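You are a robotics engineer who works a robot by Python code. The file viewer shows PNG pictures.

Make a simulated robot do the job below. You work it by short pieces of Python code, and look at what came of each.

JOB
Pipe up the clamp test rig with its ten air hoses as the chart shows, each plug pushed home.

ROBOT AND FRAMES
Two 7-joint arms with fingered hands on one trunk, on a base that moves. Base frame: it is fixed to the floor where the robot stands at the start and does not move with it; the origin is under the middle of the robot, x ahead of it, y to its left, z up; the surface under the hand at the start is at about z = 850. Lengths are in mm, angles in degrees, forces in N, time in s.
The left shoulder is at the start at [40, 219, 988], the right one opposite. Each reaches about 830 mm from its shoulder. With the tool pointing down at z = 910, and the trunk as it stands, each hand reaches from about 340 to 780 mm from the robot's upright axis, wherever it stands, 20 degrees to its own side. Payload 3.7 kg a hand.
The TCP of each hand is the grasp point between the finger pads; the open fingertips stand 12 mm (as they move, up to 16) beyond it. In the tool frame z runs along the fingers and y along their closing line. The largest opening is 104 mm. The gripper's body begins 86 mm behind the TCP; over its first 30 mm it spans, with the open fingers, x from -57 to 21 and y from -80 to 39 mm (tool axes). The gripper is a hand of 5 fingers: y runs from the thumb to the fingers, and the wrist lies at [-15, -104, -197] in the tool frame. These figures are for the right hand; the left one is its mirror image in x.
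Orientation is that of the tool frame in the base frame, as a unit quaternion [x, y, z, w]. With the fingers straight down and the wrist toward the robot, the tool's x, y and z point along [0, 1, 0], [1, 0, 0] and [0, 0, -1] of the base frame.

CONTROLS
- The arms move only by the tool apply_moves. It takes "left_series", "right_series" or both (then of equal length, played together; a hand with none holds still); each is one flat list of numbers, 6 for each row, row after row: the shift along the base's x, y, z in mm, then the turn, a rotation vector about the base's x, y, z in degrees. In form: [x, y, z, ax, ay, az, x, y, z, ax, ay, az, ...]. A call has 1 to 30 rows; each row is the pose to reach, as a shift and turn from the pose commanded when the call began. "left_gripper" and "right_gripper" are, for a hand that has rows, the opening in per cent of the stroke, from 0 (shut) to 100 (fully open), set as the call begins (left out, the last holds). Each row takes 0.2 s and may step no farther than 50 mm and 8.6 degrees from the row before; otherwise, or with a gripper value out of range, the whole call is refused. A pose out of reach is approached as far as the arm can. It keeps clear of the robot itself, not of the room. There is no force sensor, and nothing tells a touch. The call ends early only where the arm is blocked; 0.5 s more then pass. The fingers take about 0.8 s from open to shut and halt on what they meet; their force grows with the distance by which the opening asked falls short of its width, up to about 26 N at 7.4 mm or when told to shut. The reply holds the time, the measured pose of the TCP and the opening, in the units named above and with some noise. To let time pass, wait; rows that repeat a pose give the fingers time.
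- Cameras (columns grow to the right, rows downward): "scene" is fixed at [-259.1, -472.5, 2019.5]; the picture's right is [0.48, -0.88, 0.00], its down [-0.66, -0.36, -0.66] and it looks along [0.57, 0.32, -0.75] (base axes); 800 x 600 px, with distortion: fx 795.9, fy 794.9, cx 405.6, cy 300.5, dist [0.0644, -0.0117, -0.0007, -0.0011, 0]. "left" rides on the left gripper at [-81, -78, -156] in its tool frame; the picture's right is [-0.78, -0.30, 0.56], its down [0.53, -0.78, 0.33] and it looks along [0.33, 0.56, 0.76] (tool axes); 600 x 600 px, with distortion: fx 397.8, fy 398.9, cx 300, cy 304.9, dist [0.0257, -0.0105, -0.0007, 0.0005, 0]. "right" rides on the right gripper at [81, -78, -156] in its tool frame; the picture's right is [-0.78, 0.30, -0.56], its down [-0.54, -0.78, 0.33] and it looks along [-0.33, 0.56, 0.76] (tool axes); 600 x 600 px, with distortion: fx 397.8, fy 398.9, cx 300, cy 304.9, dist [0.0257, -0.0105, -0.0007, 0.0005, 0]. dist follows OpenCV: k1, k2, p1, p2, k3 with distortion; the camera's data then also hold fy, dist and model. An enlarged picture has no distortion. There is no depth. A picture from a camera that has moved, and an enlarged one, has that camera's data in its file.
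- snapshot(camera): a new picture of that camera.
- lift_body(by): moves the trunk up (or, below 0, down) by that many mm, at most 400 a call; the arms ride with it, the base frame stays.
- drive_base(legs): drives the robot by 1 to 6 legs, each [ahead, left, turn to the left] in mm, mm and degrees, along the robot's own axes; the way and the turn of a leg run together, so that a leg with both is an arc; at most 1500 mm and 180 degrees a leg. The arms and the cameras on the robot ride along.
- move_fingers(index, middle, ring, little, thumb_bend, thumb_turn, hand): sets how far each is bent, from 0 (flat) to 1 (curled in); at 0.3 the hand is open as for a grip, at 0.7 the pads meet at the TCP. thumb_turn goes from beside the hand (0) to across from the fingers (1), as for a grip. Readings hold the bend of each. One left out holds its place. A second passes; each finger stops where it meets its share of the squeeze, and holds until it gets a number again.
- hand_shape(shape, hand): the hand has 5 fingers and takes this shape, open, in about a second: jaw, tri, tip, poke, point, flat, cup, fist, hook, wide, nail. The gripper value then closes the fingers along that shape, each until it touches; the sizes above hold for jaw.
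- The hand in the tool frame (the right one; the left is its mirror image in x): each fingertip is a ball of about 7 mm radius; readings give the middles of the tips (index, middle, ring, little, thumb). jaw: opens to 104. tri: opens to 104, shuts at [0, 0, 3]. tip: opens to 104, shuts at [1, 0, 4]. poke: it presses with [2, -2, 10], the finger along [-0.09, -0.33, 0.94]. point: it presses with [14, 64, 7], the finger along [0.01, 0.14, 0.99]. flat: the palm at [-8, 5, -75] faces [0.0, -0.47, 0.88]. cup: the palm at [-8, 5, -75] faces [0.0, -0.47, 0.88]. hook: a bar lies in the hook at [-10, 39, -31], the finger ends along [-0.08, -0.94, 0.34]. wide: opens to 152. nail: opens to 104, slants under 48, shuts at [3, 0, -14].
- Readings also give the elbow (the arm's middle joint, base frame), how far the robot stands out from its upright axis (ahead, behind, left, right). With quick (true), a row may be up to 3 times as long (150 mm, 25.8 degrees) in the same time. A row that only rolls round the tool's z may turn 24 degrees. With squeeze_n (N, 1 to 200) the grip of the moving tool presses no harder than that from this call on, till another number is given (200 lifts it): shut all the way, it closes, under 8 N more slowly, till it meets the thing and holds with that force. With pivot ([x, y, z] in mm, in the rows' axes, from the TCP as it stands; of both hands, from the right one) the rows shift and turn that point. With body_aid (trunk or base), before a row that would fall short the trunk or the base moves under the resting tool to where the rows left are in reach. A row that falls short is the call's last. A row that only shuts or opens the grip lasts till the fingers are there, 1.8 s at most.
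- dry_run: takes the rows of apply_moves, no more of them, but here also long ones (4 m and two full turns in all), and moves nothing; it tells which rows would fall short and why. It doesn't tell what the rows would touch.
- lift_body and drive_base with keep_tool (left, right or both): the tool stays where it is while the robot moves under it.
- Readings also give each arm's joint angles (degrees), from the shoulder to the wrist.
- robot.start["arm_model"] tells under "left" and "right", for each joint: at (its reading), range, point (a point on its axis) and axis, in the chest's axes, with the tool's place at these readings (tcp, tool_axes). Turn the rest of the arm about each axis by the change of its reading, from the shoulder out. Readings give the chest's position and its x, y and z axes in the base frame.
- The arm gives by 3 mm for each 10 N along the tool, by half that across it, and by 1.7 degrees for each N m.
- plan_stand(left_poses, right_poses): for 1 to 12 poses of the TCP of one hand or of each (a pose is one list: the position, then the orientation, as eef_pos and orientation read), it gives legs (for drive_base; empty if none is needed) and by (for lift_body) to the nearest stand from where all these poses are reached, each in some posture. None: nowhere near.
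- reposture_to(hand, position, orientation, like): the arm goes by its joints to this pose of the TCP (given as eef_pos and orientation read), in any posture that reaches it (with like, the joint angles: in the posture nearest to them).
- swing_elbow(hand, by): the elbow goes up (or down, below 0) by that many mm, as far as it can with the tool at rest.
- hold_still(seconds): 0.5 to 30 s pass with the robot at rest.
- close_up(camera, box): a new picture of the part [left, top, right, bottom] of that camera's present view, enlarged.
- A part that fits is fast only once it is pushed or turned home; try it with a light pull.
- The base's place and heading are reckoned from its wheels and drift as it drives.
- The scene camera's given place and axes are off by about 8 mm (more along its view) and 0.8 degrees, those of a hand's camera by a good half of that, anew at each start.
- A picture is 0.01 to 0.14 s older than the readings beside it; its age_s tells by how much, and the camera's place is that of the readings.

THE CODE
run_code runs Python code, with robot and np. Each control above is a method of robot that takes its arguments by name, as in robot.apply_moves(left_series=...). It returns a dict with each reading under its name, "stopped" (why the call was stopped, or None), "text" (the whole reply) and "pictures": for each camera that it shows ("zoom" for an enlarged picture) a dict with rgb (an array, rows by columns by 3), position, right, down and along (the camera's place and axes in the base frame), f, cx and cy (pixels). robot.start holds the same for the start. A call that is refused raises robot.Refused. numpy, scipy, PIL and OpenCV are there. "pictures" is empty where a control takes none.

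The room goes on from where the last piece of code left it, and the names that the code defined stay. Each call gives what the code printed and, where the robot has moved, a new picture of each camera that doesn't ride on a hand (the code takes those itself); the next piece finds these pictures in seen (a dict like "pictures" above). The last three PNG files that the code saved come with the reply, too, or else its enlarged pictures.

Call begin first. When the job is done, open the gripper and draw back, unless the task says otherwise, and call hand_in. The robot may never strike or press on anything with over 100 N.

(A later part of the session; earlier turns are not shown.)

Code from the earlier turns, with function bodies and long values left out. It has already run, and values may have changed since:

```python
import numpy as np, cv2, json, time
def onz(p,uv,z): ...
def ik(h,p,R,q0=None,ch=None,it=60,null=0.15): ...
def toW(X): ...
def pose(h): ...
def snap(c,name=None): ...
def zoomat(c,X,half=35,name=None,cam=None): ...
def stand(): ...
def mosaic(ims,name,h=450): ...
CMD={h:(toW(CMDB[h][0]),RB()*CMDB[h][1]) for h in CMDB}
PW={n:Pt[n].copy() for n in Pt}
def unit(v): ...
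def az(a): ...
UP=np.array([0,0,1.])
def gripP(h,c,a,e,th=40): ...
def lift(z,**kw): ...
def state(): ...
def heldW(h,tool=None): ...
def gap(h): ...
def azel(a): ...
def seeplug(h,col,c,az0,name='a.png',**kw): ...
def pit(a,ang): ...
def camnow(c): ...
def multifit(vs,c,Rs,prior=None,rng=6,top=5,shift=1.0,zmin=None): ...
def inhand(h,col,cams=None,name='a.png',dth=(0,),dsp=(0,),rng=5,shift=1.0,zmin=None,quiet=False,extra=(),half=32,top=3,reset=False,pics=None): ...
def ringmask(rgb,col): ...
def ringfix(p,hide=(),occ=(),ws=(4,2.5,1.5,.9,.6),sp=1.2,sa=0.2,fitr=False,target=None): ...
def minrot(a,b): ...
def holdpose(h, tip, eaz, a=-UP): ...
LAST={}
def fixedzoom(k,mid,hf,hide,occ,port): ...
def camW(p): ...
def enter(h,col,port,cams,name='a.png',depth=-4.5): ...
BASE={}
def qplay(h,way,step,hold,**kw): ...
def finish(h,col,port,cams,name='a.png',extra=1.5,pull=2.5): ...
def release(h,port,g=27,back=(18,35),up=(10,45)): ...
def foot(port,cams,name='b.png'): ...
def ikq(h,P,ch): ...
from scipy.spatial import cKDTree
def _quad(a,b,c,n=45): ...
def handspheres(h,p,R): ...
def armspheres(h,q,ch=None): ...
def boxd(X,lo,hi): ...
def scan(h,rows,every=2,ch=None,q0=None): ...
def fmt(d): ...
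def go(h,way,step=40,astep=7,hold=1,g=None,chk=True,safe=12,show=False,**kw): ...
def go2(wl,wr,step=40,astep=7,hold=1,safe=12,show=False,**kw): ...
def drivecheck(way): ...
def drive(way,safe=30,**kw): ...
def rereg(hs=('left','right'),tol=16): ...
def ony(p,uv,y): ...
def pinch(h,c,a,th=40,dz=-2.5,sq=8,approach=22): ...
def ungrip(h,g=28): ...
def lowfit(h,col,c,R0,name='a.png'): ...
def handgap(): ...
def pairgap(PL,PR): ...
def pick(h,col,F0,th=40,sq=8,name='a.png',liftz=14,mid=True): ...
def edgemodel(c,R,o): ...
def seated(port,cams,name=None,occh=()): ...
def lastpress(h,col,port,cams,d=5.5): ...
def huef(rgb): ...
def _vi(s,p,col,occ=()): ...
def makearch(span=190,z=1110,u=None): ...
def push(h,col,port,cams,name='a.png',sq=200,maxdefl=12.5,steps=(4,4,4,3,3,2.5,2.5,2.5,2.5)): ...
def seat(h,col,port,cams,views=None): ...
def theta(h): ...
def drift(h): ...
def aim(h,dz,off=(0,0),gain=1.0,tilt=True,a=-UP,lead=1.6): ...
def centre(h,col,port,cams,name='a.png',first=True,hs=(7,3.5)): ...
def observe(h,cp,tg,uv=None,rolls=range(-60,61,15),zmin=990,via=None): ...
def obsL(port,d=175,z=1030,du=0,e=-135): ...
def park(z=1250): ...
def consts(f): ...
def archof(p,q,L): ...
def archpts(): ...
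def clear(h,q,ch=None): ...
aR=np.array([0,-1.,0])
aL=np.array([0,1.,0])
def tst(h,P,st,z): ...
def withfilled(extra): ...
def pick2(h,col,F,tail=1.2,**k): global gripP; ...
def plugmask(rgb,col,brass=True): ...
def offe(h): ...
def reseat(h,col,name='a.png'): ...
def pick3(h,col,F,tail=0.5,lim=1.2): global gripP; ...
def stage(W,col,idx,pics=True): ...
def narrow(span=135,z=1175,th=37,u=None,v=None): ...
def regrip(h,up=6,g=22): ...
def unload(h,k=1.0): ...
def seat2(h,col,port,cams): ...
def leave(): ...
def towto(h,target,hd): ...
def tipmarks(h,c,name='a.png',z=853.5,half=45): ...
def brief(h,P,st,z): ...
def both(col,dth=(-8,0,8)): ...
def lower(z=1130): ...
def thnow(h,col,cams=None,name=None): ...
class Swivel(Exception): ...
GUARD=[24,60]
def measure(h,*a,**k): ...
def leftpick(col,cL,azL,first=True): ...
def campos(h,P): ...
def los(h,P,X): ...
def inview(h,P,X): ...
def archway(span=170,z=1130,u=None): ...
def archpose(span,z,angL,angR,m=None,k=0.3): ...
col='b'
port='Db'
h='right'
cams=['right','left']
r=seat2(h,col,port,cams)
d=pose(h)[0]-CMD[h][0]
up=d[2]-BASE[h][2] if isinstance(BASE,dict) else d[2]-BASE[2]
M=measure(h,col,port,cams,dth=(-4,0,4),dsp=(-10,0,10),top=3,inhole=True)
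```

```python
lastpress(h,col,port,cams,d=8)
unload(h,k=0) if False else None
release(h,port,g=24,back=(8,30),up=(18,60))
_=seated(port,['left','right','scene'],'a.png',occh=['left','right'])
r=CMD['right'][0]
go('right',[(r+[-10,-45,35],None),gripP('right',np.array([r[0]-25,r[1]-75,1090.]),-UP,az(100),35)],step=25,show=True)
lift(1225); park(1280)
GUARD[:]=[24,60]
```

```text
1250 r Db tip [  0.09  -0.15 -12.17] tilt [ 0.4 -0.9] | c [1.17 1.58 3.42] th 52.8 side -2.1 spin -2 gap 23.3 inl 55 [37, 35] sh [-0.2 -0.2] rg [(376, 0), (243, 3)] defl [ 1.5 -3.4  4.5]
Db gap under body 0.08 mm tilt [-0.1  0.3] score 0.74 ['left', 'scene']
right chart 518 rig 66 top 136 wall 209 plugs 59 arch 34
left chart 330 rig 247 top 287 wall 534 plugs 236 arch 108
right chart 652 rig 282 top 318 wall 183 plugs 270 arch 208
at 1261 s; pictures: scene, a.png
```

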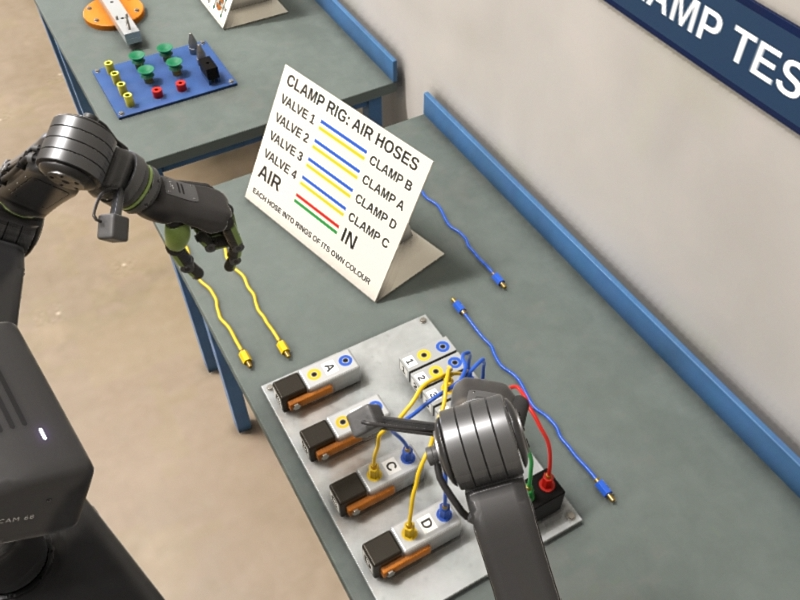

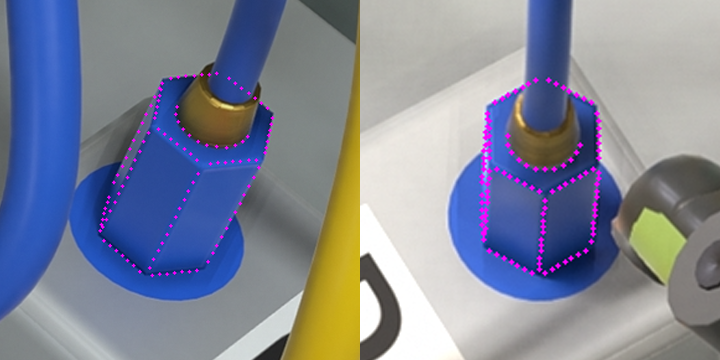

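```python
sc=snap('scene')
print('next bench corner',onz(sc,(128,165),850),onz(sc,(395,82),850),'own corner',onz(sc,(149,207),850))
a10,e10=pit(aR,10)
for z in (1130,1080):
  for st in ((-200,570,0),(-240,570,0),(-200,520,0),(-200,620,0),(-280,570,0)):
    print(z,st,brief('right',gripP('right',np.array([272,352,857.]),aR,-UP,39),st,z),'|',brief('left',gripP('left',np.array([265,790,857.]),aL,-UP,39),st,z),'|',brief('right',gripP('right',np.array([202,364,857.]),aR,-UP,39),st,z)[:14],brief('left',gripP('left',np.array([196,803,857.]),aL,-UP,39),st,z)[:14])
```

```text
next bench corner [ 185.86 1013.46  850.  ] [ 869.37 1005.02  850.  ] own corner [182.71 855.13 850.  ]
1130 (-200, 570, 0) r e0 m14 a252 c151 r83 p297 t25 w578 | l e0 m8 a560 c75 r322 p552 t25 w585 | r e0 m10 a290  l e0 m7 a597 c
1130 (-240, 570, 0) r e0 m17 a266 c151 r83 p297 t25 w578 | l e0 m10 a560 c75 r322 p552 t25 w585 | r e0 m12 a292  l e0 m7 a597 c
1130 (-200, 520, 0) r e0 m15 a250 c151 r83 p297 t25 w578 | l e0 m7 a560 c75 r322 p552 t25 w585 | r e0 m13 a290  l e0 m2 a597 c
1130 (-200, 620, 0) r e0 m15 a253 c151 r83 p297 t25 w578 | l e0 m10 a560 c75 r322 p552 t25 w585 | r e0 m8 a281 c l e0 m10 a597 
1130 (-280, 570, 0) r e0 m19 a288 c151 r83 p297 t25 w578 | l e0 m13 a560 c75 r322 p552 t25 w585 | r e0 m15 a303  l e0 m8 a597 c
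1080 (-200, 570, 0) r e0 m16 a250 c151 r83 p297 t25 w578 | l e0 m11 a560 c75 r322 p552 t25 w585 | r e0 m12 a293  l e0 m10 a597 
1080 (-240, 570, 0) r e0 m18 a264 c151 r83 p297 t25 w578 | l e0 m11 a560 c75 r322 p552 t25 w585 | r e0 m14 a294  l e0 m10 a597 
1080 (-200, 520, 0) r e0 m17 a250 c151 r83 p297 t25 w578 | l e0 m8 a560 c75 r322 p552 t25 w585 | r e0 m15 a294  l e0 m5 a597 c
1080 (-200, 620, 0) r e0 m16 a250 c151 r83 p297 t25 w578 | l e0 m12 a560 c75 r322 p552 t25 w585 | r e0 m10 a282  l e0 m13 a597 
1080 (-280, 570, 0) r e0 m20 a285 c151 r83 p297 t25 w578 | l e0 m13 a560 c75 r322 p552 t25 w585 | r e0 m16 a304  l e0 m10 a597
at 1261 s; pictures: none, as the robot has not moved
```

```python
print('start at',toW(np.zeros(3)) if toW.__code__.co_argcount==1 else None)
drive([(-260,100,5),(-265,585,0)])
lift(1120)
c=np.array([272,352,857.2])
way=[gripP('right',c+[-60,10,250],aR,-UP,80),gripP('right',c+[-10,0,160],aR,-UP,58),gripP('right',c+[0,0,75],aR,-UP,40)]
ok=go('right',way[:1],g=28,show=True,hold=2)
rereg()
ok=go('right',way[1:],g=28,show=True,hold=2)
F=seeplug('right','y',c,-90); state()
```

```text
start at [ 7.63 -7.21  0.  ]
drive chart 412 rig 335 top 338 wall 300 plugs 320 arch 199
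stand [-243.58  571.34   -1.42]
right chart 332 rig 223 top 289 wall 638 plugs 305 arch 267
reg [[], ['Ay', 'Ab']] [0.06 0.31 6.67] res 0.05
right chart 183 rig 89 top 104 wall 578 plugs 294 arch 264
plug [273.15 358.3  857.57] az,el [-90.22  -0.08] spin -4 inl 97 [109] sh []
   rel GP [  2.35   6.5  -75.21] meas-cmd [-1.2  -0.19  0.57]
stand [-243.63  577.3    -1.36] chest z 1121.4000000000005
left [ 138.39  775.74 1170.5 ] cmd [ 138.23  774.94 1170.08] q [ 100.9   55.4  -47.2  117.4   96.6 -103.7   39.3] open 25.0 elbow [  -3.7  1044.72 1169.2 ]
right [270.89 357.38 934.7 ] cmd [272.   354.83 934.58] q [ 102.4   24.5 -114.1  105.3 -132.7  103.7 -118.4] open 28.2 elbow [  77.87  239.12 1175.6 ]
at 1273 s; pictures: scene, a.png
```

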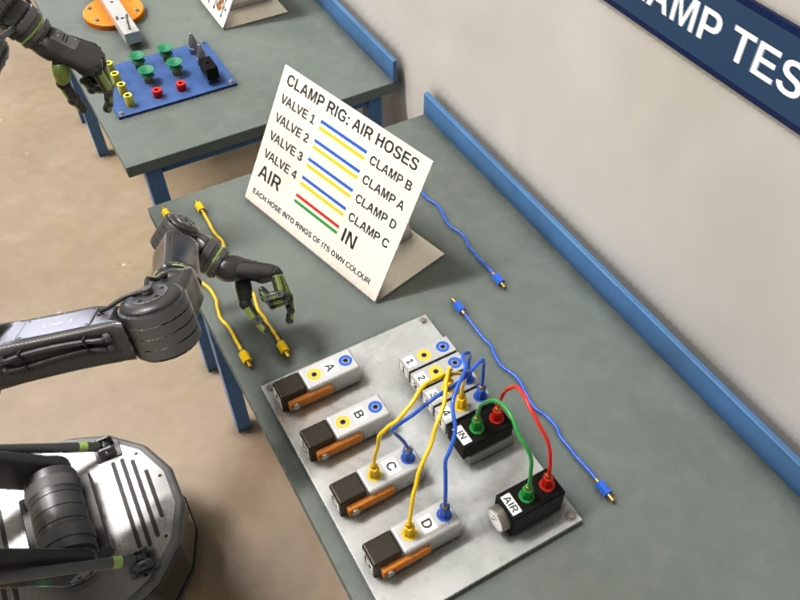

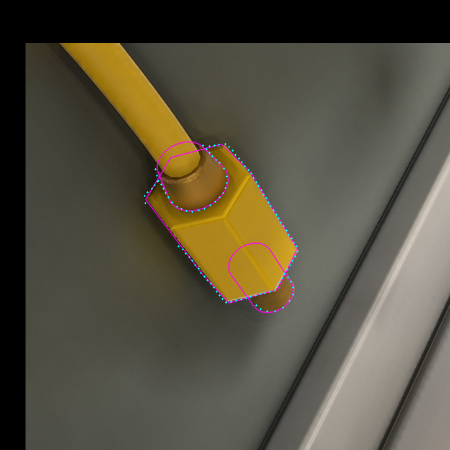

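```python
if pick3('right','y',F,tail=1.5):
    c_,Q_=heldW('right'); a,e=pit(az(-90),10); go('right',[gripP('right',np.array([c_[0],c_[1],869.]),a,e,39)],step=8,astep=3,show=True)
    cL=np.array([265,796,857.2]); aLp=az(90)
    way=[gripP('left',cL+[-50,0,250],aLp,-UP,80),gripP('left',cL+[0,0,150],aLp,-UP,57),gripP('left',cL+[0,0,70],aLp,-UP,40)]
    pg=[round(pairgap(w,CMD['right'])) for w in way+[gripP('left',cL,aLp,-UP,39)]]; print(pg,tst('left',gripP('left',cL,aLp,-UP,39),stand(),1120))
    if min(pg)>22:
        go('left',way,g=28,show=True,hold=2); F=seeplug('left','y',cL,90,name='c.png')
```

```text
bias [1.72 0.99 0.96] moved [1.86 1.19 0.37] [-90.18   0.37] inl 86 [93]
  dz -1.5 plug-tips: up -0.1 across 2.4 along 1.4 defl [-0.32  0.57  0.87] inl 73 [76]
  gap 28.8 -> 29.4
1279 right c [-0.51 -0.58  3.9 ] th 42.0 side 1.2 spin -26 off e -0.0 al 1.8 gap 29.4 | tilt [  1.11 -57.21] inl 49 [50] sh []
  offe (-0.03342908378821151, 1.8437428588902767)
gap 27.1
right chart 154 rig 88 top 43 wall 578 plugs 293 arch 251
[231, 93, 36, 39] [  92   25 -117  105   40 -105   69] e0 m10 el[ 104  907 1124] chart 75 rig 328 top 26 wall 585 plugs 557 arch 565
left chart 107 rig 335 top 99 wall 585 plugs 558 arch 564
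plug [272.77 795.58 857.49] az,el [89.96 -0.67] spin 1 inl 101 [110] sh []
   rel GP [  7.7   -3.27 -68.5 ] meas-cmd [ 0.08  2.84 -1.22]
at 1285 s; pictures: scene, a.png, c.png
```

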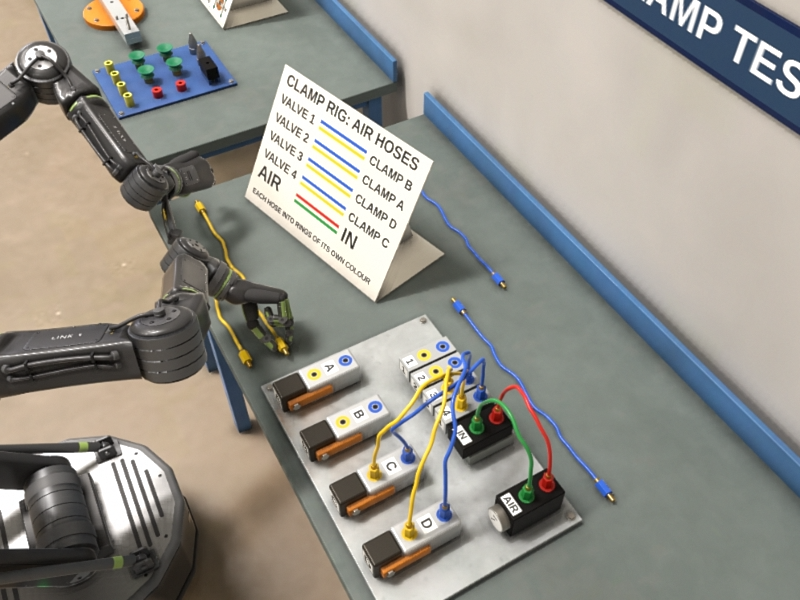

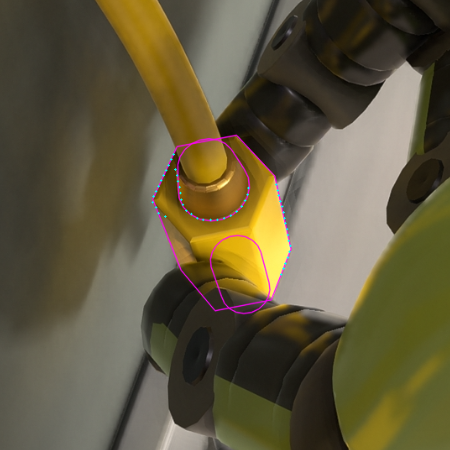

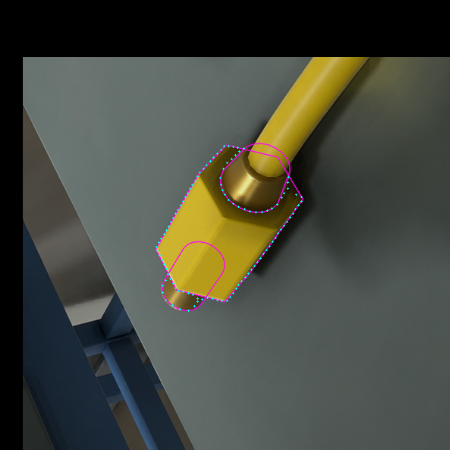

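```python
def archway(span=170,z=1130,u=None):
    cl,Ql=heldW('left',CMD['left']); cr,Qr=heldW('right',CMD['right']); m=(cl+cr)/2; d=unit((cl-cr)*[1,1,0]); L=np.linalg.norm((cl-cr)[:2])
    if u is None: u=m[0]-40
    W=[]
    for ds,aL_,aR_,zl,zr,k in ((14,4,30,868,875,0.0),(45,12,48,870,884,0.05),(90,36,60,880,890,0.15),(140,60,67,930,930,0.4),(200,77,78,1030,1030,0.75),(L-span,90,90,z,z,1)):
        s=L-ds; dd=unit(d*(1-k)+np.array([0,1,0])*k); w=[]
        for h,sg,ang,zz in (('left',1,aL_,zl),('right',-1,aR_,zr)):
            a,e=pit(sg*dd,ang); w.append(gripP(h,np.array([m[0]+(u-m[0])*k,m[1],zz])+sg*dd*s/2,a,e,39))
        W.append(w)
    print('pairgaps',[round(pairgap(a,b)) for a,b in W]); return W
g_=pairgap(gripP('left',F['c'],unit(F['a']*[1,1,0]),-UP,39),CMD['right']); print(g_)
if g_>20 and pick3('left','y',F,tail=1.0):
    W=archway(span=165,z=1120,u=235)
    if min(pairgap(a,b) for a,b in W)>25:
        stage(W,'y',[0,1,2])
        inhand('left','y',dth=(-8,0,8,16),dsp=(-10,0,10),name='a.png')
        inhand('right','y',dth=(-8,0,8,16),dsp=(-10,0,10),name='b.png')
```

```text
36.90282345145829
  bias [-0.03  1.9   0.43] moved [-0.51  0.1  -0.25] [89.51 -0.52] inl 88 [97]
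  dz -1.5 plug-tips: up -1.2 across 1.7 along 1.8 defl [-0.13 -1.73  2.26] inl 58 [67]
  dz -3.0 plug-tips: up -0.8 across 0.9 along 1.4 defl [-0.07 -2.18  4.21] inl 55 [70]
  gap 26.7 -> 27.3
1292 left c [0.78 0.35 5.74] th 38.4 side 2.4 spin 15 off e -0.1 al 1.4 gap 27.3 | tilt [ 2.34 57.25] inl 47 [49] sh []
  offe (-0.058855000045942664, 1.4392099104470772)
gap 26.8
pairgaps [70, 107, 126, 160, 191, 154]
0 True [26.8 26.6]
1 True [27.4 26.4]
2 True [27.4 27.3]
1298 left c [ 1.29 -0.19  6.69] th 36.3 side 2.0 spin 19 off e -0.2 al 2.6 gap 27.4 | tilt [ 2.21 44.52] inl 54 [54] sh []
1298 right c [ 0.76 -0.16  3.7 ] th 44.0 side 3.6 spin -21 off e 0.8 al -0.4 gap 27.3 | tilt [  3.63 -32.8 ] inl 43 [52] sh []
at 1298 s; pictures: scene, c.png, a.png, b.png
```

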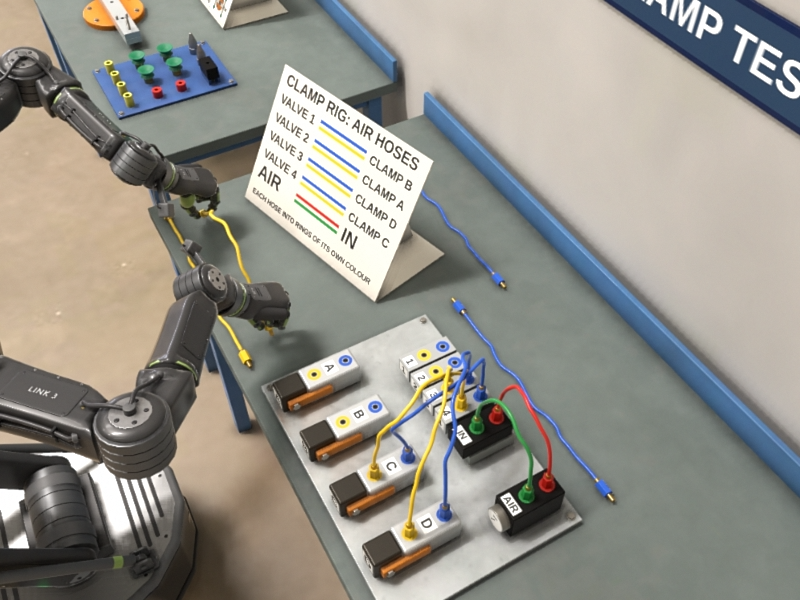

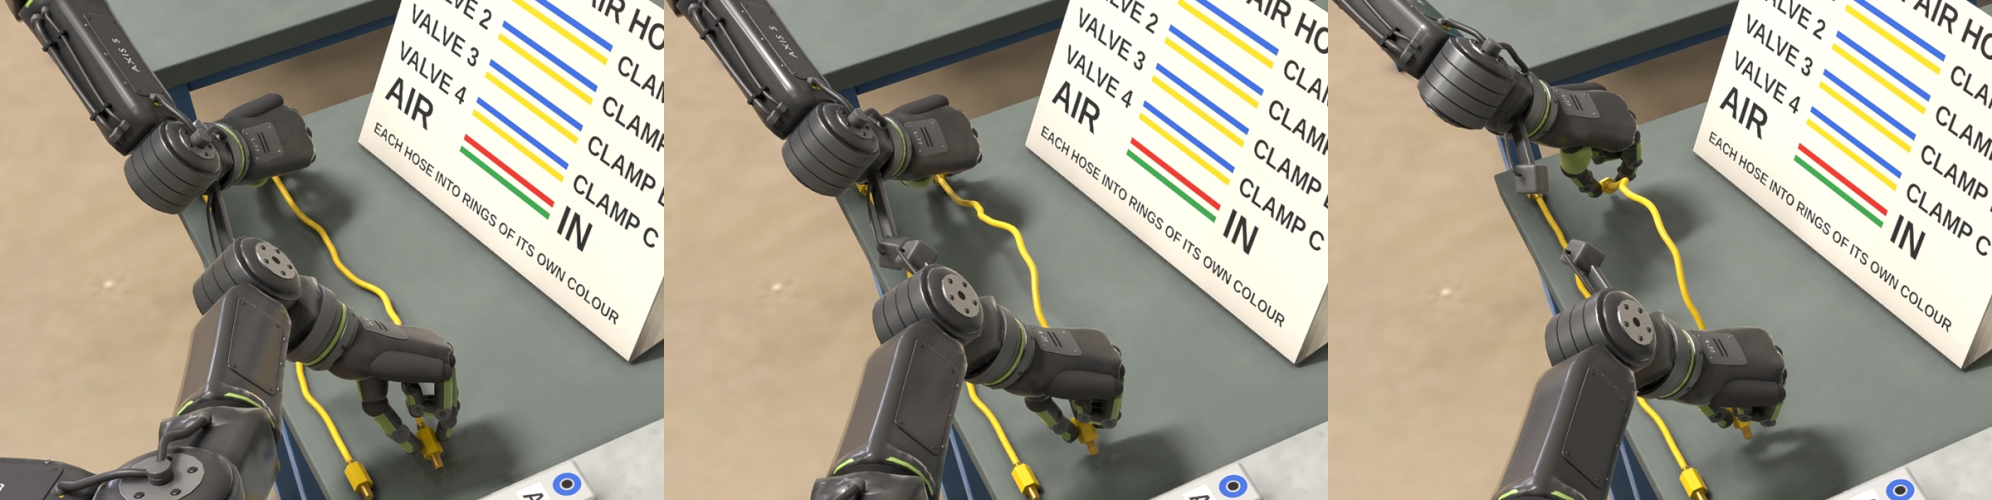

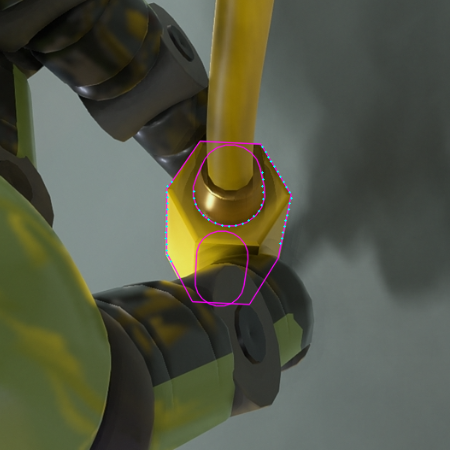

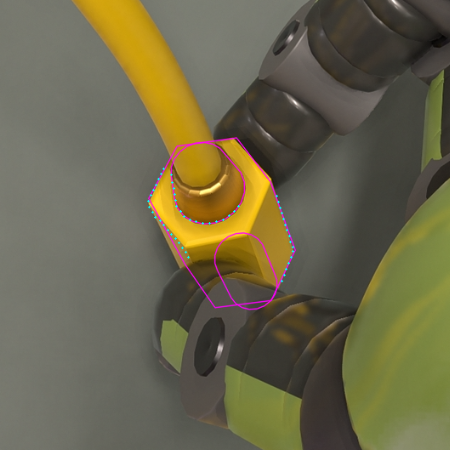

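```python
mosaic([snap('left')['rgb'],snap('right')['rgb'],zoomat('scene',np.array([270,580,930.]),200)['rgb']],'c.png',600)
```

```text
at 1298 s; pictures: c.png
```

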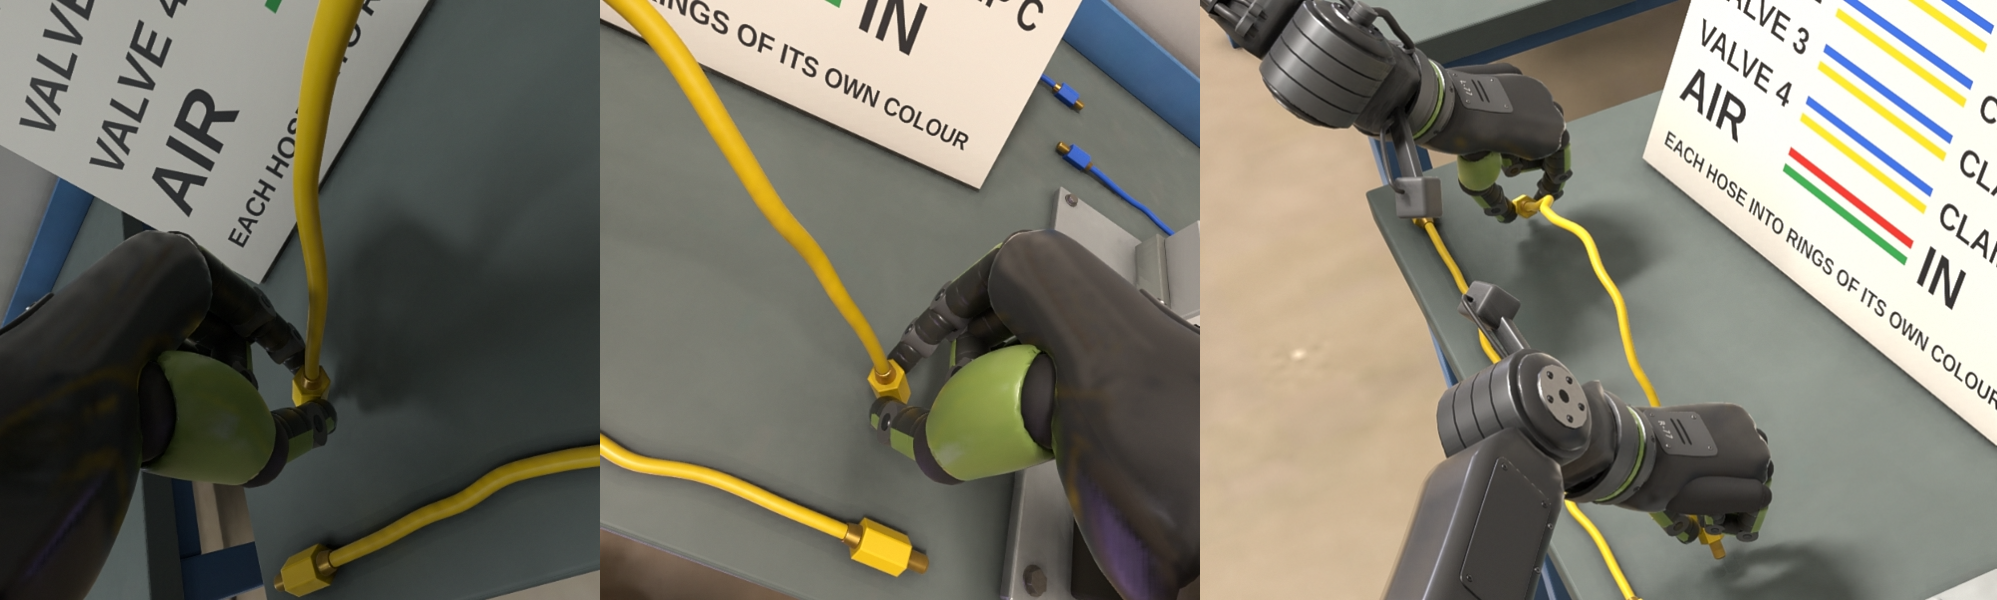

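```python
if stage(W,'y',[3,4,5],pics=False):
    both('y')
    narrow(u=250,v=575,z=1175,span=140,th=38)
for st in ((-170,150,-20),(-190,200,-15),(-190,250,-20),(-170,120,-10),(-220,200,-10)):
    print(st,'\n   ',[brief('left',gripP('left',PW['2y']+[0,0,12],-UP,az(e),39),st,1130) for e in (-105,-125)],'\n   ',[brief('right',gripP('right',PW['Ay']+[0,0,12],-UP,az(e),40),st,1130) for e in (55,75)],brief('left',obsL('Ay',d=175,z=1030,du=-30,e=-110),st,1130))
```

```text
3 True [26.1 25.6]
4 True [25.8 26. ]
5 True [25.8 26. ]
1303 left c [0.99 1.14 5.04] th 35.9 side 0.2 spin 14 off e 0.1 al 1.1 gap 25.8 | tilt [ 0.35 -3.16] inl 137 [51, 110] sh [-1.06 -1.15]
1303 right c [ 1.91 -0.05  5.98] th 40.8 side -0.9 spin -24 off e 2.8 al 1.6 gap 26.0 | tilt [-1.03 -2.03] inl 129 [52, 80] sh [1.77 0.52]
left chart 243 rig 452 top 304 wall 600 plugs 612 arch 606
right chart 295 rig 287 top 304 wall 600 plugs 327 arch 280
(-170, 150, -20) 
    ['l e0 m54 a32 c144 r7 p25 t93 w370', 'l e0 m55 a25 c96 r7 p18 t93 w351'] 
    ['r e0 m9 a124 c233 r7 p120 t79 w588', 'r e0 m17 a114 c227 r7 p111 t79 w573'] l e0 m29 a364 c207 r191 p363 t194 w575
(-190, 200, -15) 
    ['l e0 m60 a32 c144 r7 p25 t93 w370', 'l e0 m50 a25 c96 r7 p18 t93 w351'] 
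    ['r e0 m20 a124 c233 r7 p120 t79 w588', 'r e0 m16 a114 c227 r7 p111 t79 w573'] l e0 m27 a364 c207 r191 p363 t194 w575
(-190, 250, -20) 
    ['l e0 m61 a32 c144 r7 p25 t93 w370', 'l e0 m53 a25 c96 r7 p18 t93 w351'] 
    ['r e0 m17 a124 c233 r7 p120 t79 w588', 'r e0 m18 a114 c227 r7 p111 t79 w573'] l e0 m19 a364 c207 r191 p363 t194 w575
(-170, 120, -10) 
    ['l e0 m64 a32 c144 r7 p25 t93 w370', 'l e0 m49 a25 c96 r7 p18 t93 w351'] 
    ['r e0 m12 a124 c233 r7 p120 t79 w588', 'r e0 m16 a105 c227 r7 p111 t79 w573'] l e0 m32 a364 c207 r191 p363 t194 w575
(-220, 200, -10) 
    ['l e0 m46 a32 c144 r7 p25 t93 w370', 'l e0 m13 a25 c96 r7 p18 t93 w351'] 
    ['r e0 m20 a124 c233 r7 p120 t79 w588', 'r e0 m17 a114 c227 r7 p111 t79 w573'] l e0 m36 a364 c207 r191 p363 t194 w575
at 1305 s; pictures: scene, a.png, b.png
```

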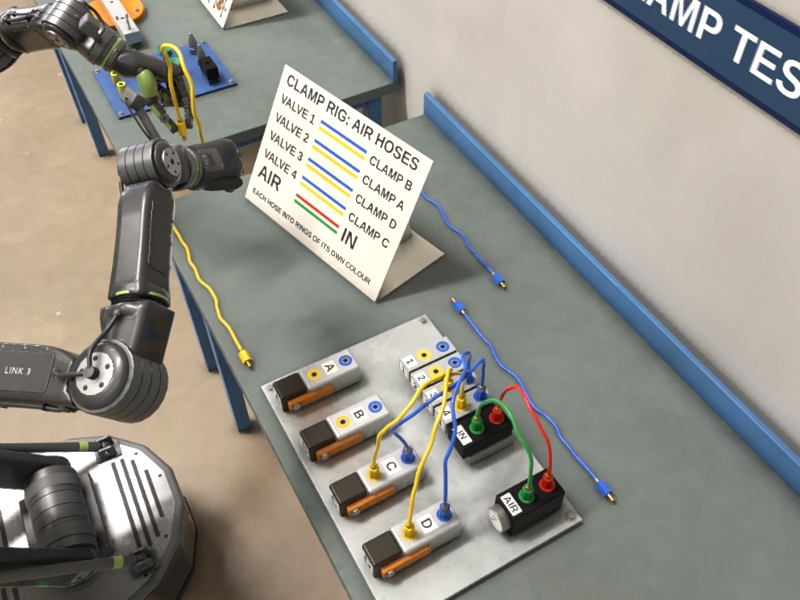

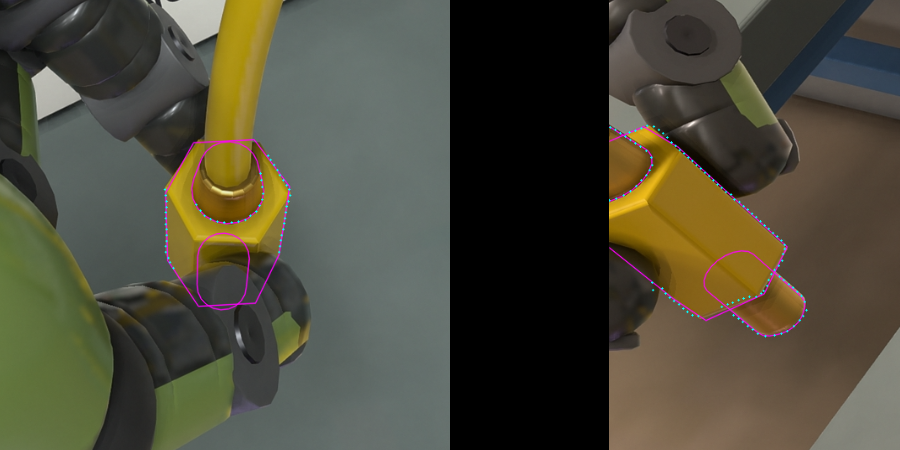

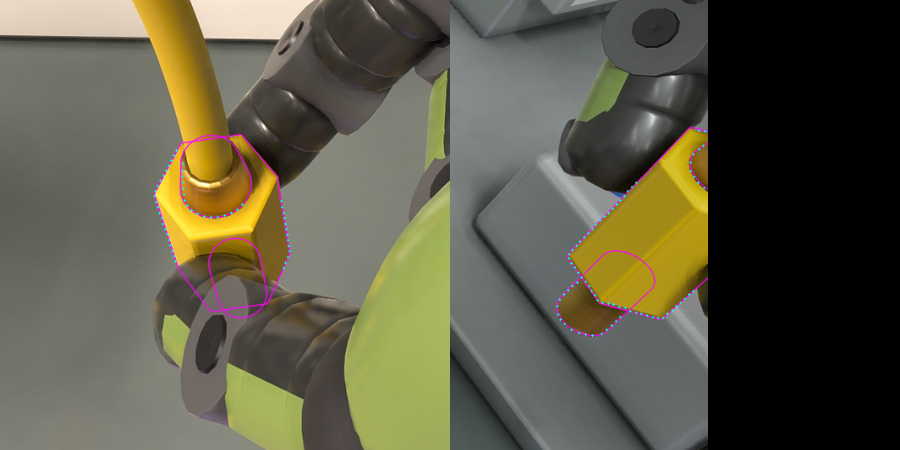

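```python
drive([(-230,300,-8),(-190,220,-15)])
print(gap('left'),gap('right')); rereg()
def hoversearch(port,eL,us,vs,zs,es,amin=45):
    X=PW[port]+[0,0,10]; PLf=holdpose('left',PW[port]+[0,0,5],eL); ql=ik('left',*PLf)[0]; Xl,rl=armspheres('left',ql); tree=cKDTree(archpts()); res=[]
    for u in us:
      for v in vs:
        for z in zs:
          for e in es:
            P=gripP('right',np.array([u,v,z],float),-UP,az(e),38); uv=inview('right',P,X)
            if not(40<uv[0]<240 and 60<uv[1]<560): continue
            Xs,r=handspheres('right',*P); a_=(tree.query(np.vstack([Xs,P[0]-[0,0,28]]))[0]-np.r_[r,5]).min()-3
            pg=(np.linalg.norm(Xl[:,None]-Xs[None],axis=2)-rl[:,None]-r[None]).min()
            if a_<amin or pg<35: continue
            o=campos('right',P); d=unit(X-o); ol=campos('left',PLf); ang=np.degrees(np.arccos(d@unit(X-ol)))
            t=np.clip((Xl-o)@d,0,np.linalg.norm(X-o)-30); occ=(np.linalg.norm(Xl-(o+t[:,None]*d),axis=1)-rl).min()
            res.append((round(min(los('right',P,X),30)),round(occ),round(ang),u,v,z,e,round(a_),round(pg),tuple(np.round(uv)),round(np.linalg.norm(o-X)),round(np.hypot(u-X[0],v-X[1]))))
    res.sort(key=lambda t:-(min(t[0],25)+min(t[1],12)*1.5+0.2*t[2]-0.02*t[10])); return res
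for r_ in hoversearch('2y',-108,(290,320,350),(70,100,130,160),(1020,1050,1080,1110),(20,35,50,65))[:12]: print(r_)
```

```text
drive chart 254 rig 269 top 283 wall 503 plugs 240 arch 96
stand [-189.39  220.4   -15.16]
25.985765334120906 26.424609741678307
reg [['Ay', 'Ab', 'By'], ['Ay', 'Ab', 'By', 'Bb', '1y', '1b', '2y', '2b']] [ 0.25  1.68 -1.78] res 0.34
(30, 1, 23, 290, 100, 1110, 50, 57, 113, (np.float64(208.0), np.float64(329.0)), 444, 182)
(30, 0, 21, 290, 100, 1110, 35, 59, 113, (np.float64(170.0), np.float64(356.0)), 439, 182)
(30, 0, 18, 320, 100, 1110, 35, 47, 90, (np.float64(184.0), np.float64(377.0)), 423, 152)
(30, -1, 23, 290, 130, 1080, 50, 55, 99, (np.float64(230.0), np.float64(304.0)), 420, 178)
(30, -1, 21, 290, 130, 1110, 50, 71, 92, (np.float64(235.0), np.float64(320.0)), 444, 178)
(30, -2, 23, 290, 130, 1050, 35, 50, 117, (np.float64(180.0), np.float64(307.0)), 393, 178)
(30, -1, 15, 320, 100, 1110, 20, 48, 85, (np.float64(156.0), np.float64(410.0)), 416, 152)
(30, -2, 20, 290, 100, 1080, 20, 47, 115, (np.float64(124.0), np.float64(379.0)), 407, 182)
(30, -3, 23, 290, 130, 1020, 20, 52, 130, (np.float64(125.0), np.float64(320.0)), 363, 178)
(30, -3, 24, 290, 160, 1020, 35, 66, 115, (np.float64(200.0), np.float64(271.0)), 374, 179)
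(30, -2, 20, 290, 130, 1080, 35, 64, 104, (np.float64(188.0), np.float64(325.0)), 416, 178)
(30, -2, 19, 290, 130, 1110, 35, 78, 96, (np.float64(196.0), np.float64(340.0)), 440, 178)
at 1309 s; pictures: scene
```

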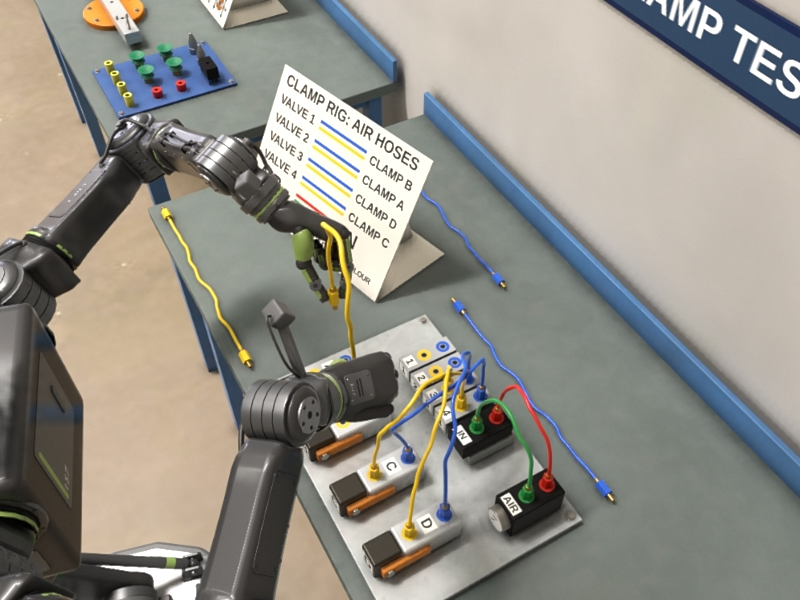

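```python
both('y')
for e in (-125,-135,-145): print(e,brief('left',holdpose('left',PW['2y']+[0,0,-12],e),stand(),1120))
for r_ in hoversearch('2y',-138,(280,300,320),(80,100,130),(1020,1050,1080,1110),(20,35,50,65),amin=40)[:12]: print(r_)
```

```text
1309 left c [3.29 1.23 6.89] th 34.7 side 0.3 spin 17 off e -1.4 al 4.4 gap 26.0 | tilt [-0.61 -3.06] inl 111 [45, 91] sh [-0.64  0.48]
1309 right c [ 1.83 -0.43  6.67] th 36.4 side 1.1 spin -25 off e 3.3 al 1.7 gap 26.4 | tilt [1.45 1.42] inl 153 [42, 119] sh [ 0.51 -0.82]
-125 l e0 m49 a24 c113 r13 p17 t103 w354
-135 l e0 m40 a18 c95 r13 p15 t103 w347
-145 l e1 m6 a14 c83 r13 p11 t103 w335
(30, 12, 38, 280, 80, 1110, 65, 51, 172, (np.float64(230.0), np.float64(307.0)), 456, 196)
(30, 11, 35, 300, 80, 1110, 50, 41, 164, (np.float64(192.0), np.float64(343.0)), 440, 177)
(30, 11, 36, 280, 80, 1110, 50, 51, 176, (np.float64(188.0), np.float64(328.0)), 451, 196)
(30, 10, 36, 280, 100, 1080, 50, 44, 167, (np.float64(199.0), np.float64(306.0)), 427, 191)
(30, 9, 36, 280, 130, 1020, 35, 46, 167, (np.float64(165.0), np.float64(280.0)), 377, 188)
(30, 10, 34, 280, 80, 1110, 35, 52, 176, (np.float64(148.0), np.float64(360.0)), 445, 196)
(30, 10, 34, 280, 100, 1110, 50, 63, 162, (np.float64(206.0), np.float64(322.0)), 450, 191)
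(30, 9, 36, 280, 130, 1050, 50, 44, 159, (np.float64(221.0), np.float64(278.0)), 404, 188)
(30, 9, 34, 280, 100, 1080, 35, 48, 170, (np.float64(156.0), np.float64(334.0)), 421, 191)
(30, 9, 34, 280, 130, 1080, 50, 61, 149, (np.float64(227.0), np.float64(297.0)), 427, 188)
(30, 9, 33, 300, 100, 1110, 50, 51, 148, (np.float64(210.0), np.float64(336.0)), 439, 172)
(30, 9, 32, 300, 80, 1110, 35, 41, 161, (np.float64(157.0), np.float64(374.0)), 434, 177)
at 1309 s; pictures: a.png, b.png
```

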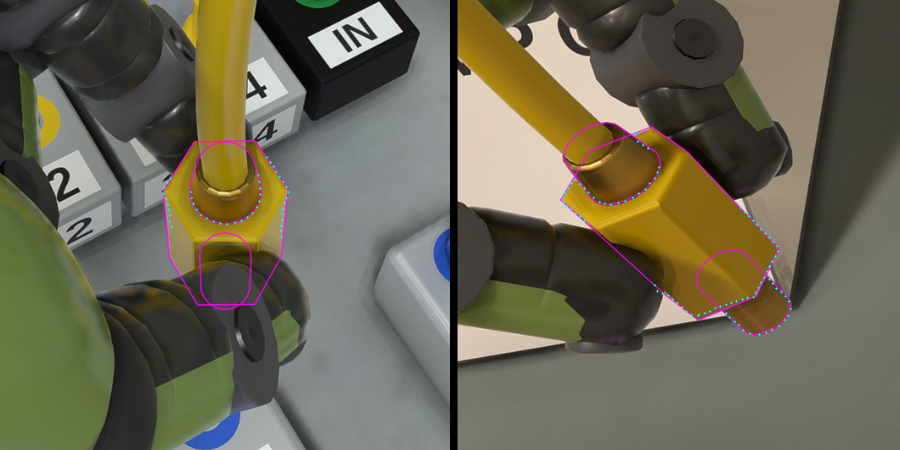

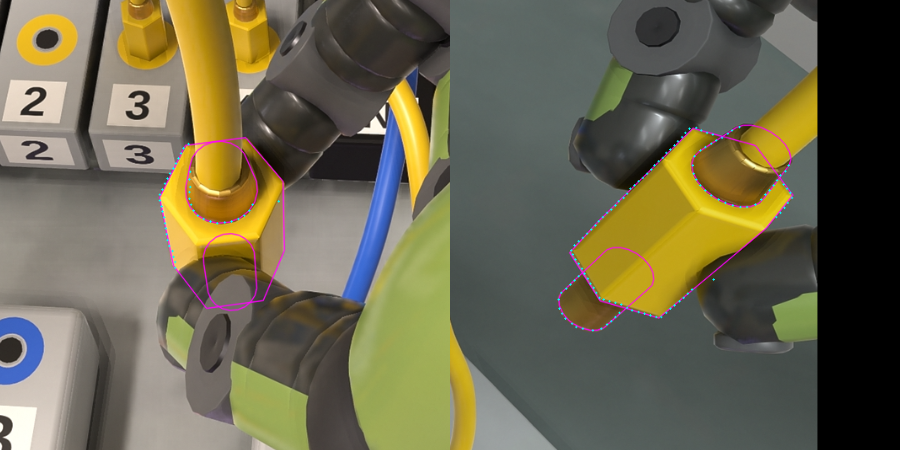

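```python
port='2y'; h='left'; col='y'; cams=['left','right']; X=PW[port]+[0,0,10]
PRh=gripP('right',np.array([290,122,1045.]),-UP,az(36),38)
wl=[holdpose('left',[455,165,1140],-125),holdpose('left',[470,150,1030],-135),holdpose('left',PW[port]+[0,3,35],-135)]
wr=[gripP('right',np.array([305,105,1165.]),-UP,az(52),38),gripP('right',np.array([292,120,1090.]),-UP,az(40),38),PRh]
print([round(pairgap(a,b)) for a,b in zip(wl,wr)],brief('right',PRh,stand(),1120))
go2(wl,wr,step=22,hold=2,show=True)
M=measure(h,col,port,cams,dth=(-8,-4,0,4,8),dsp=(-10,0,10),top=3,rng=6)
snap('right','c.png')
```

```text
[133, 153, 158] r e0 m27 a42 c361 r137 p122 t212 w593
left chart 114 rig 60 top 150 wall 344 plugs 37 arch 27
right chart 361 rig 137 top 212 wall 509 plugs 122 arch 42
1314 l 2y tip [-2.53  1.83 38.69] tilt [-3.2 -1.1] | c [0.87 1.82 6.46] th 31.9 side -1.3 spin 16 gap 26.7 inl 86 [33, 57] sh [0.  0.2] rg [(530, 3), (775, 90)] defl [-0.3  1.   1.9]
at 1314 s; pictures: scene, a.png, c.png
```

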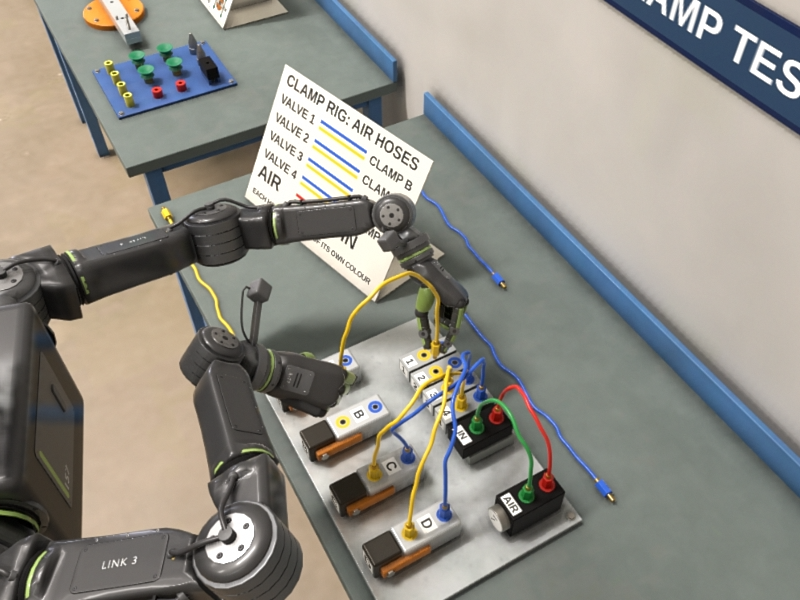

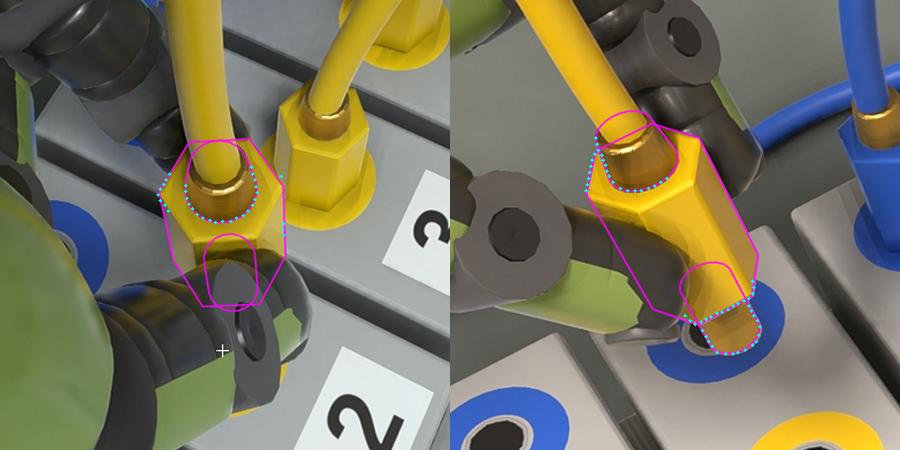

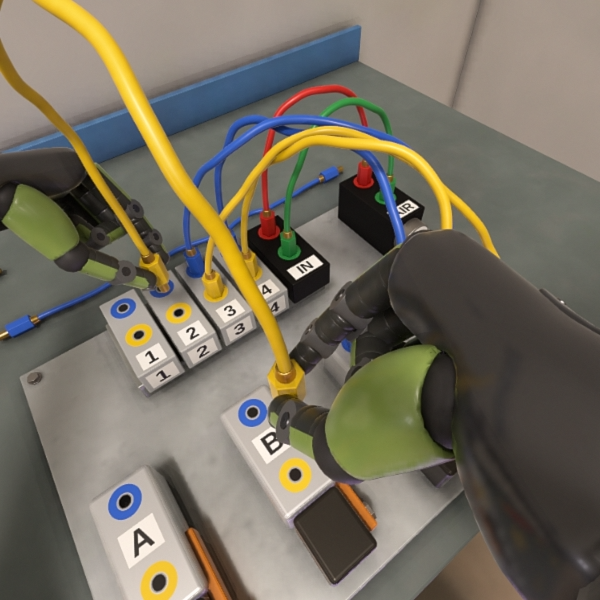

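```python
GUARD[:]=[22,60]
ok=centre(h,col,port,cams,first=False,hs=(12,5,3.0)); print(ok)
if ok and LAST[h]['inl']>45: r=seat2(h,col,port,cams); print(r)
```

```text
1316 l 2y tip [-0.85 -0.27 10.4 ] tilt [-1.1 -1. ] | c [0.54 1.78 6.39] th 30.6 side -1.4 spin 14 gap 25.2 inl 93 [48, 55] sh [0. 0.] rg [(496, 0), (575, 64)] defl [-0.6  1.3  0. ]
1317 l 2y tip [ 0.19 -0.45  5.14] tilt [0.3 0.5] | c [0.58 1.7  6.18] th 31.1 side -1.5 spin 14 gap 25.2 inl 87 [46, 56] sh [-0.   0.1] rg [(501, 0), (546, 49)] defl [-0.5  0.5  0. ]
1318 l 2y tip [0.4  0.17 2.9 ] tilt [0.5 0.2] | c [0.52 1.69 6.01] th 31.2 side -1.1 spin 16 gap 25.2 inl 83 [47, 48] sh [-0.   0.1] rg [(516, 0), (549, 45)] defl [-0.4  0.5 -0.2]
True
1319 l 2y tip [-0.13 -0.05 -2.57] tilt [ 0.2 -0. ] | c [0.44 2.01 5.55] th 30.7 side -1.3 spin 11 gap 23.8 inl 72 [40, 36] sh [ 0. -0.] rg [(487, 0), (526, 33)] defl [-0.8  0.6  1.2]
entered True
1321 l 2y tip [-0.1   0.03 -5.51] tilt [-1.1  0.8] | c [0.54 2.53 5.21] th 30.5 side -2.8 spin 12 gap 23.0 inl 72 [38, 39] sh [-0.2  0. ] rg [(473, 0), (518, 22)] defl [-0.4  0.5  2. ]
1322 l 2y tip [-0.04  0.07 -6.93] tilt [-0.2  0.9] | c [0.55 2.8  5.23] th 31.2 side -2.4 spin 10 gap 23.0 inl 64 [35, 38] sh [-0. -0.] rg [(474, 0), (511, 22)] defl [0.1 0.4 4.6]
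1323 l 2y tip [-0.03  0.04 -7.94] tilt [0.2 0.5] | c [0.5  3.03 5.12] th 31.3 side -2.1 spin 12 gap 23.0 inl 68 [34, 39] sh [-0.  -0.1] rg [(470, 0), (509, 18)] defl [0.5 0.3 7.5]
1324 l 2y tip [ 0.16  0.1  -8.26] tilt [1.9 1.2] | c [0.36 3.07 4.67] th 33.0 side -1.5 spin 13 gap 24.5 inl 63 [38, 37] sh [-0.2 -0.1] rg [(449, 0), (509, 18)] defl [ 0.3 -0.1  9.7]
1325 l 2y tip [  0.17  -0.12 -11.91] tilt [ 0.9 -0.6] | c [0.08 3.07 4.39] th 30.9 side -1.1 spin 13 gap 24.5 inl 76 [48, 30] sh [-0.2 -0.2] rg [(440, 6), (492, 13)] defl [0.9 0.1 8.6]
pushed True
1326 l 2y tip [  0.14  -0.09 -11.99] tilt [ 0.8 -0.5] | c [0.06 3.06 4.35] th 30.9 side -1.3 spin 13 gap 24.5 inl 73 [48, 28] sh [-0.2 -0.1] rg [(455, 5), (489, 9)] defl [0.9 0.1 9.5]
1328 l 2y tip [  0.06  -0.11 -12.04] tilt [ 0.3 -0.7] | c [0.52 2.59 5.47] th 30.3 side -0.7 spin 13 gap 23.4 inl 54 [31, 25] sh [-0.2 -0.2] rg [(449, 1), (501, 10)] defl [ 0.2  0.3 -1.7]
   depth pressed -11.99 pulled -12.04
holds True
1329 l 2y tip [  0.05  -0.09 -12.43] tilt [ 0.3 -0.5] | c [0.49 2.9  5.2 ] th 30.5 side -1.3 spin 13 gap 23.4 inl 50 [28, 23] sh [-0.1 -0. ] rg [(446, 0), (494, 1)] defl [1.4 0.4 6.1]
True
at 1330 s; pictures: scene, a.png, b.png
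```

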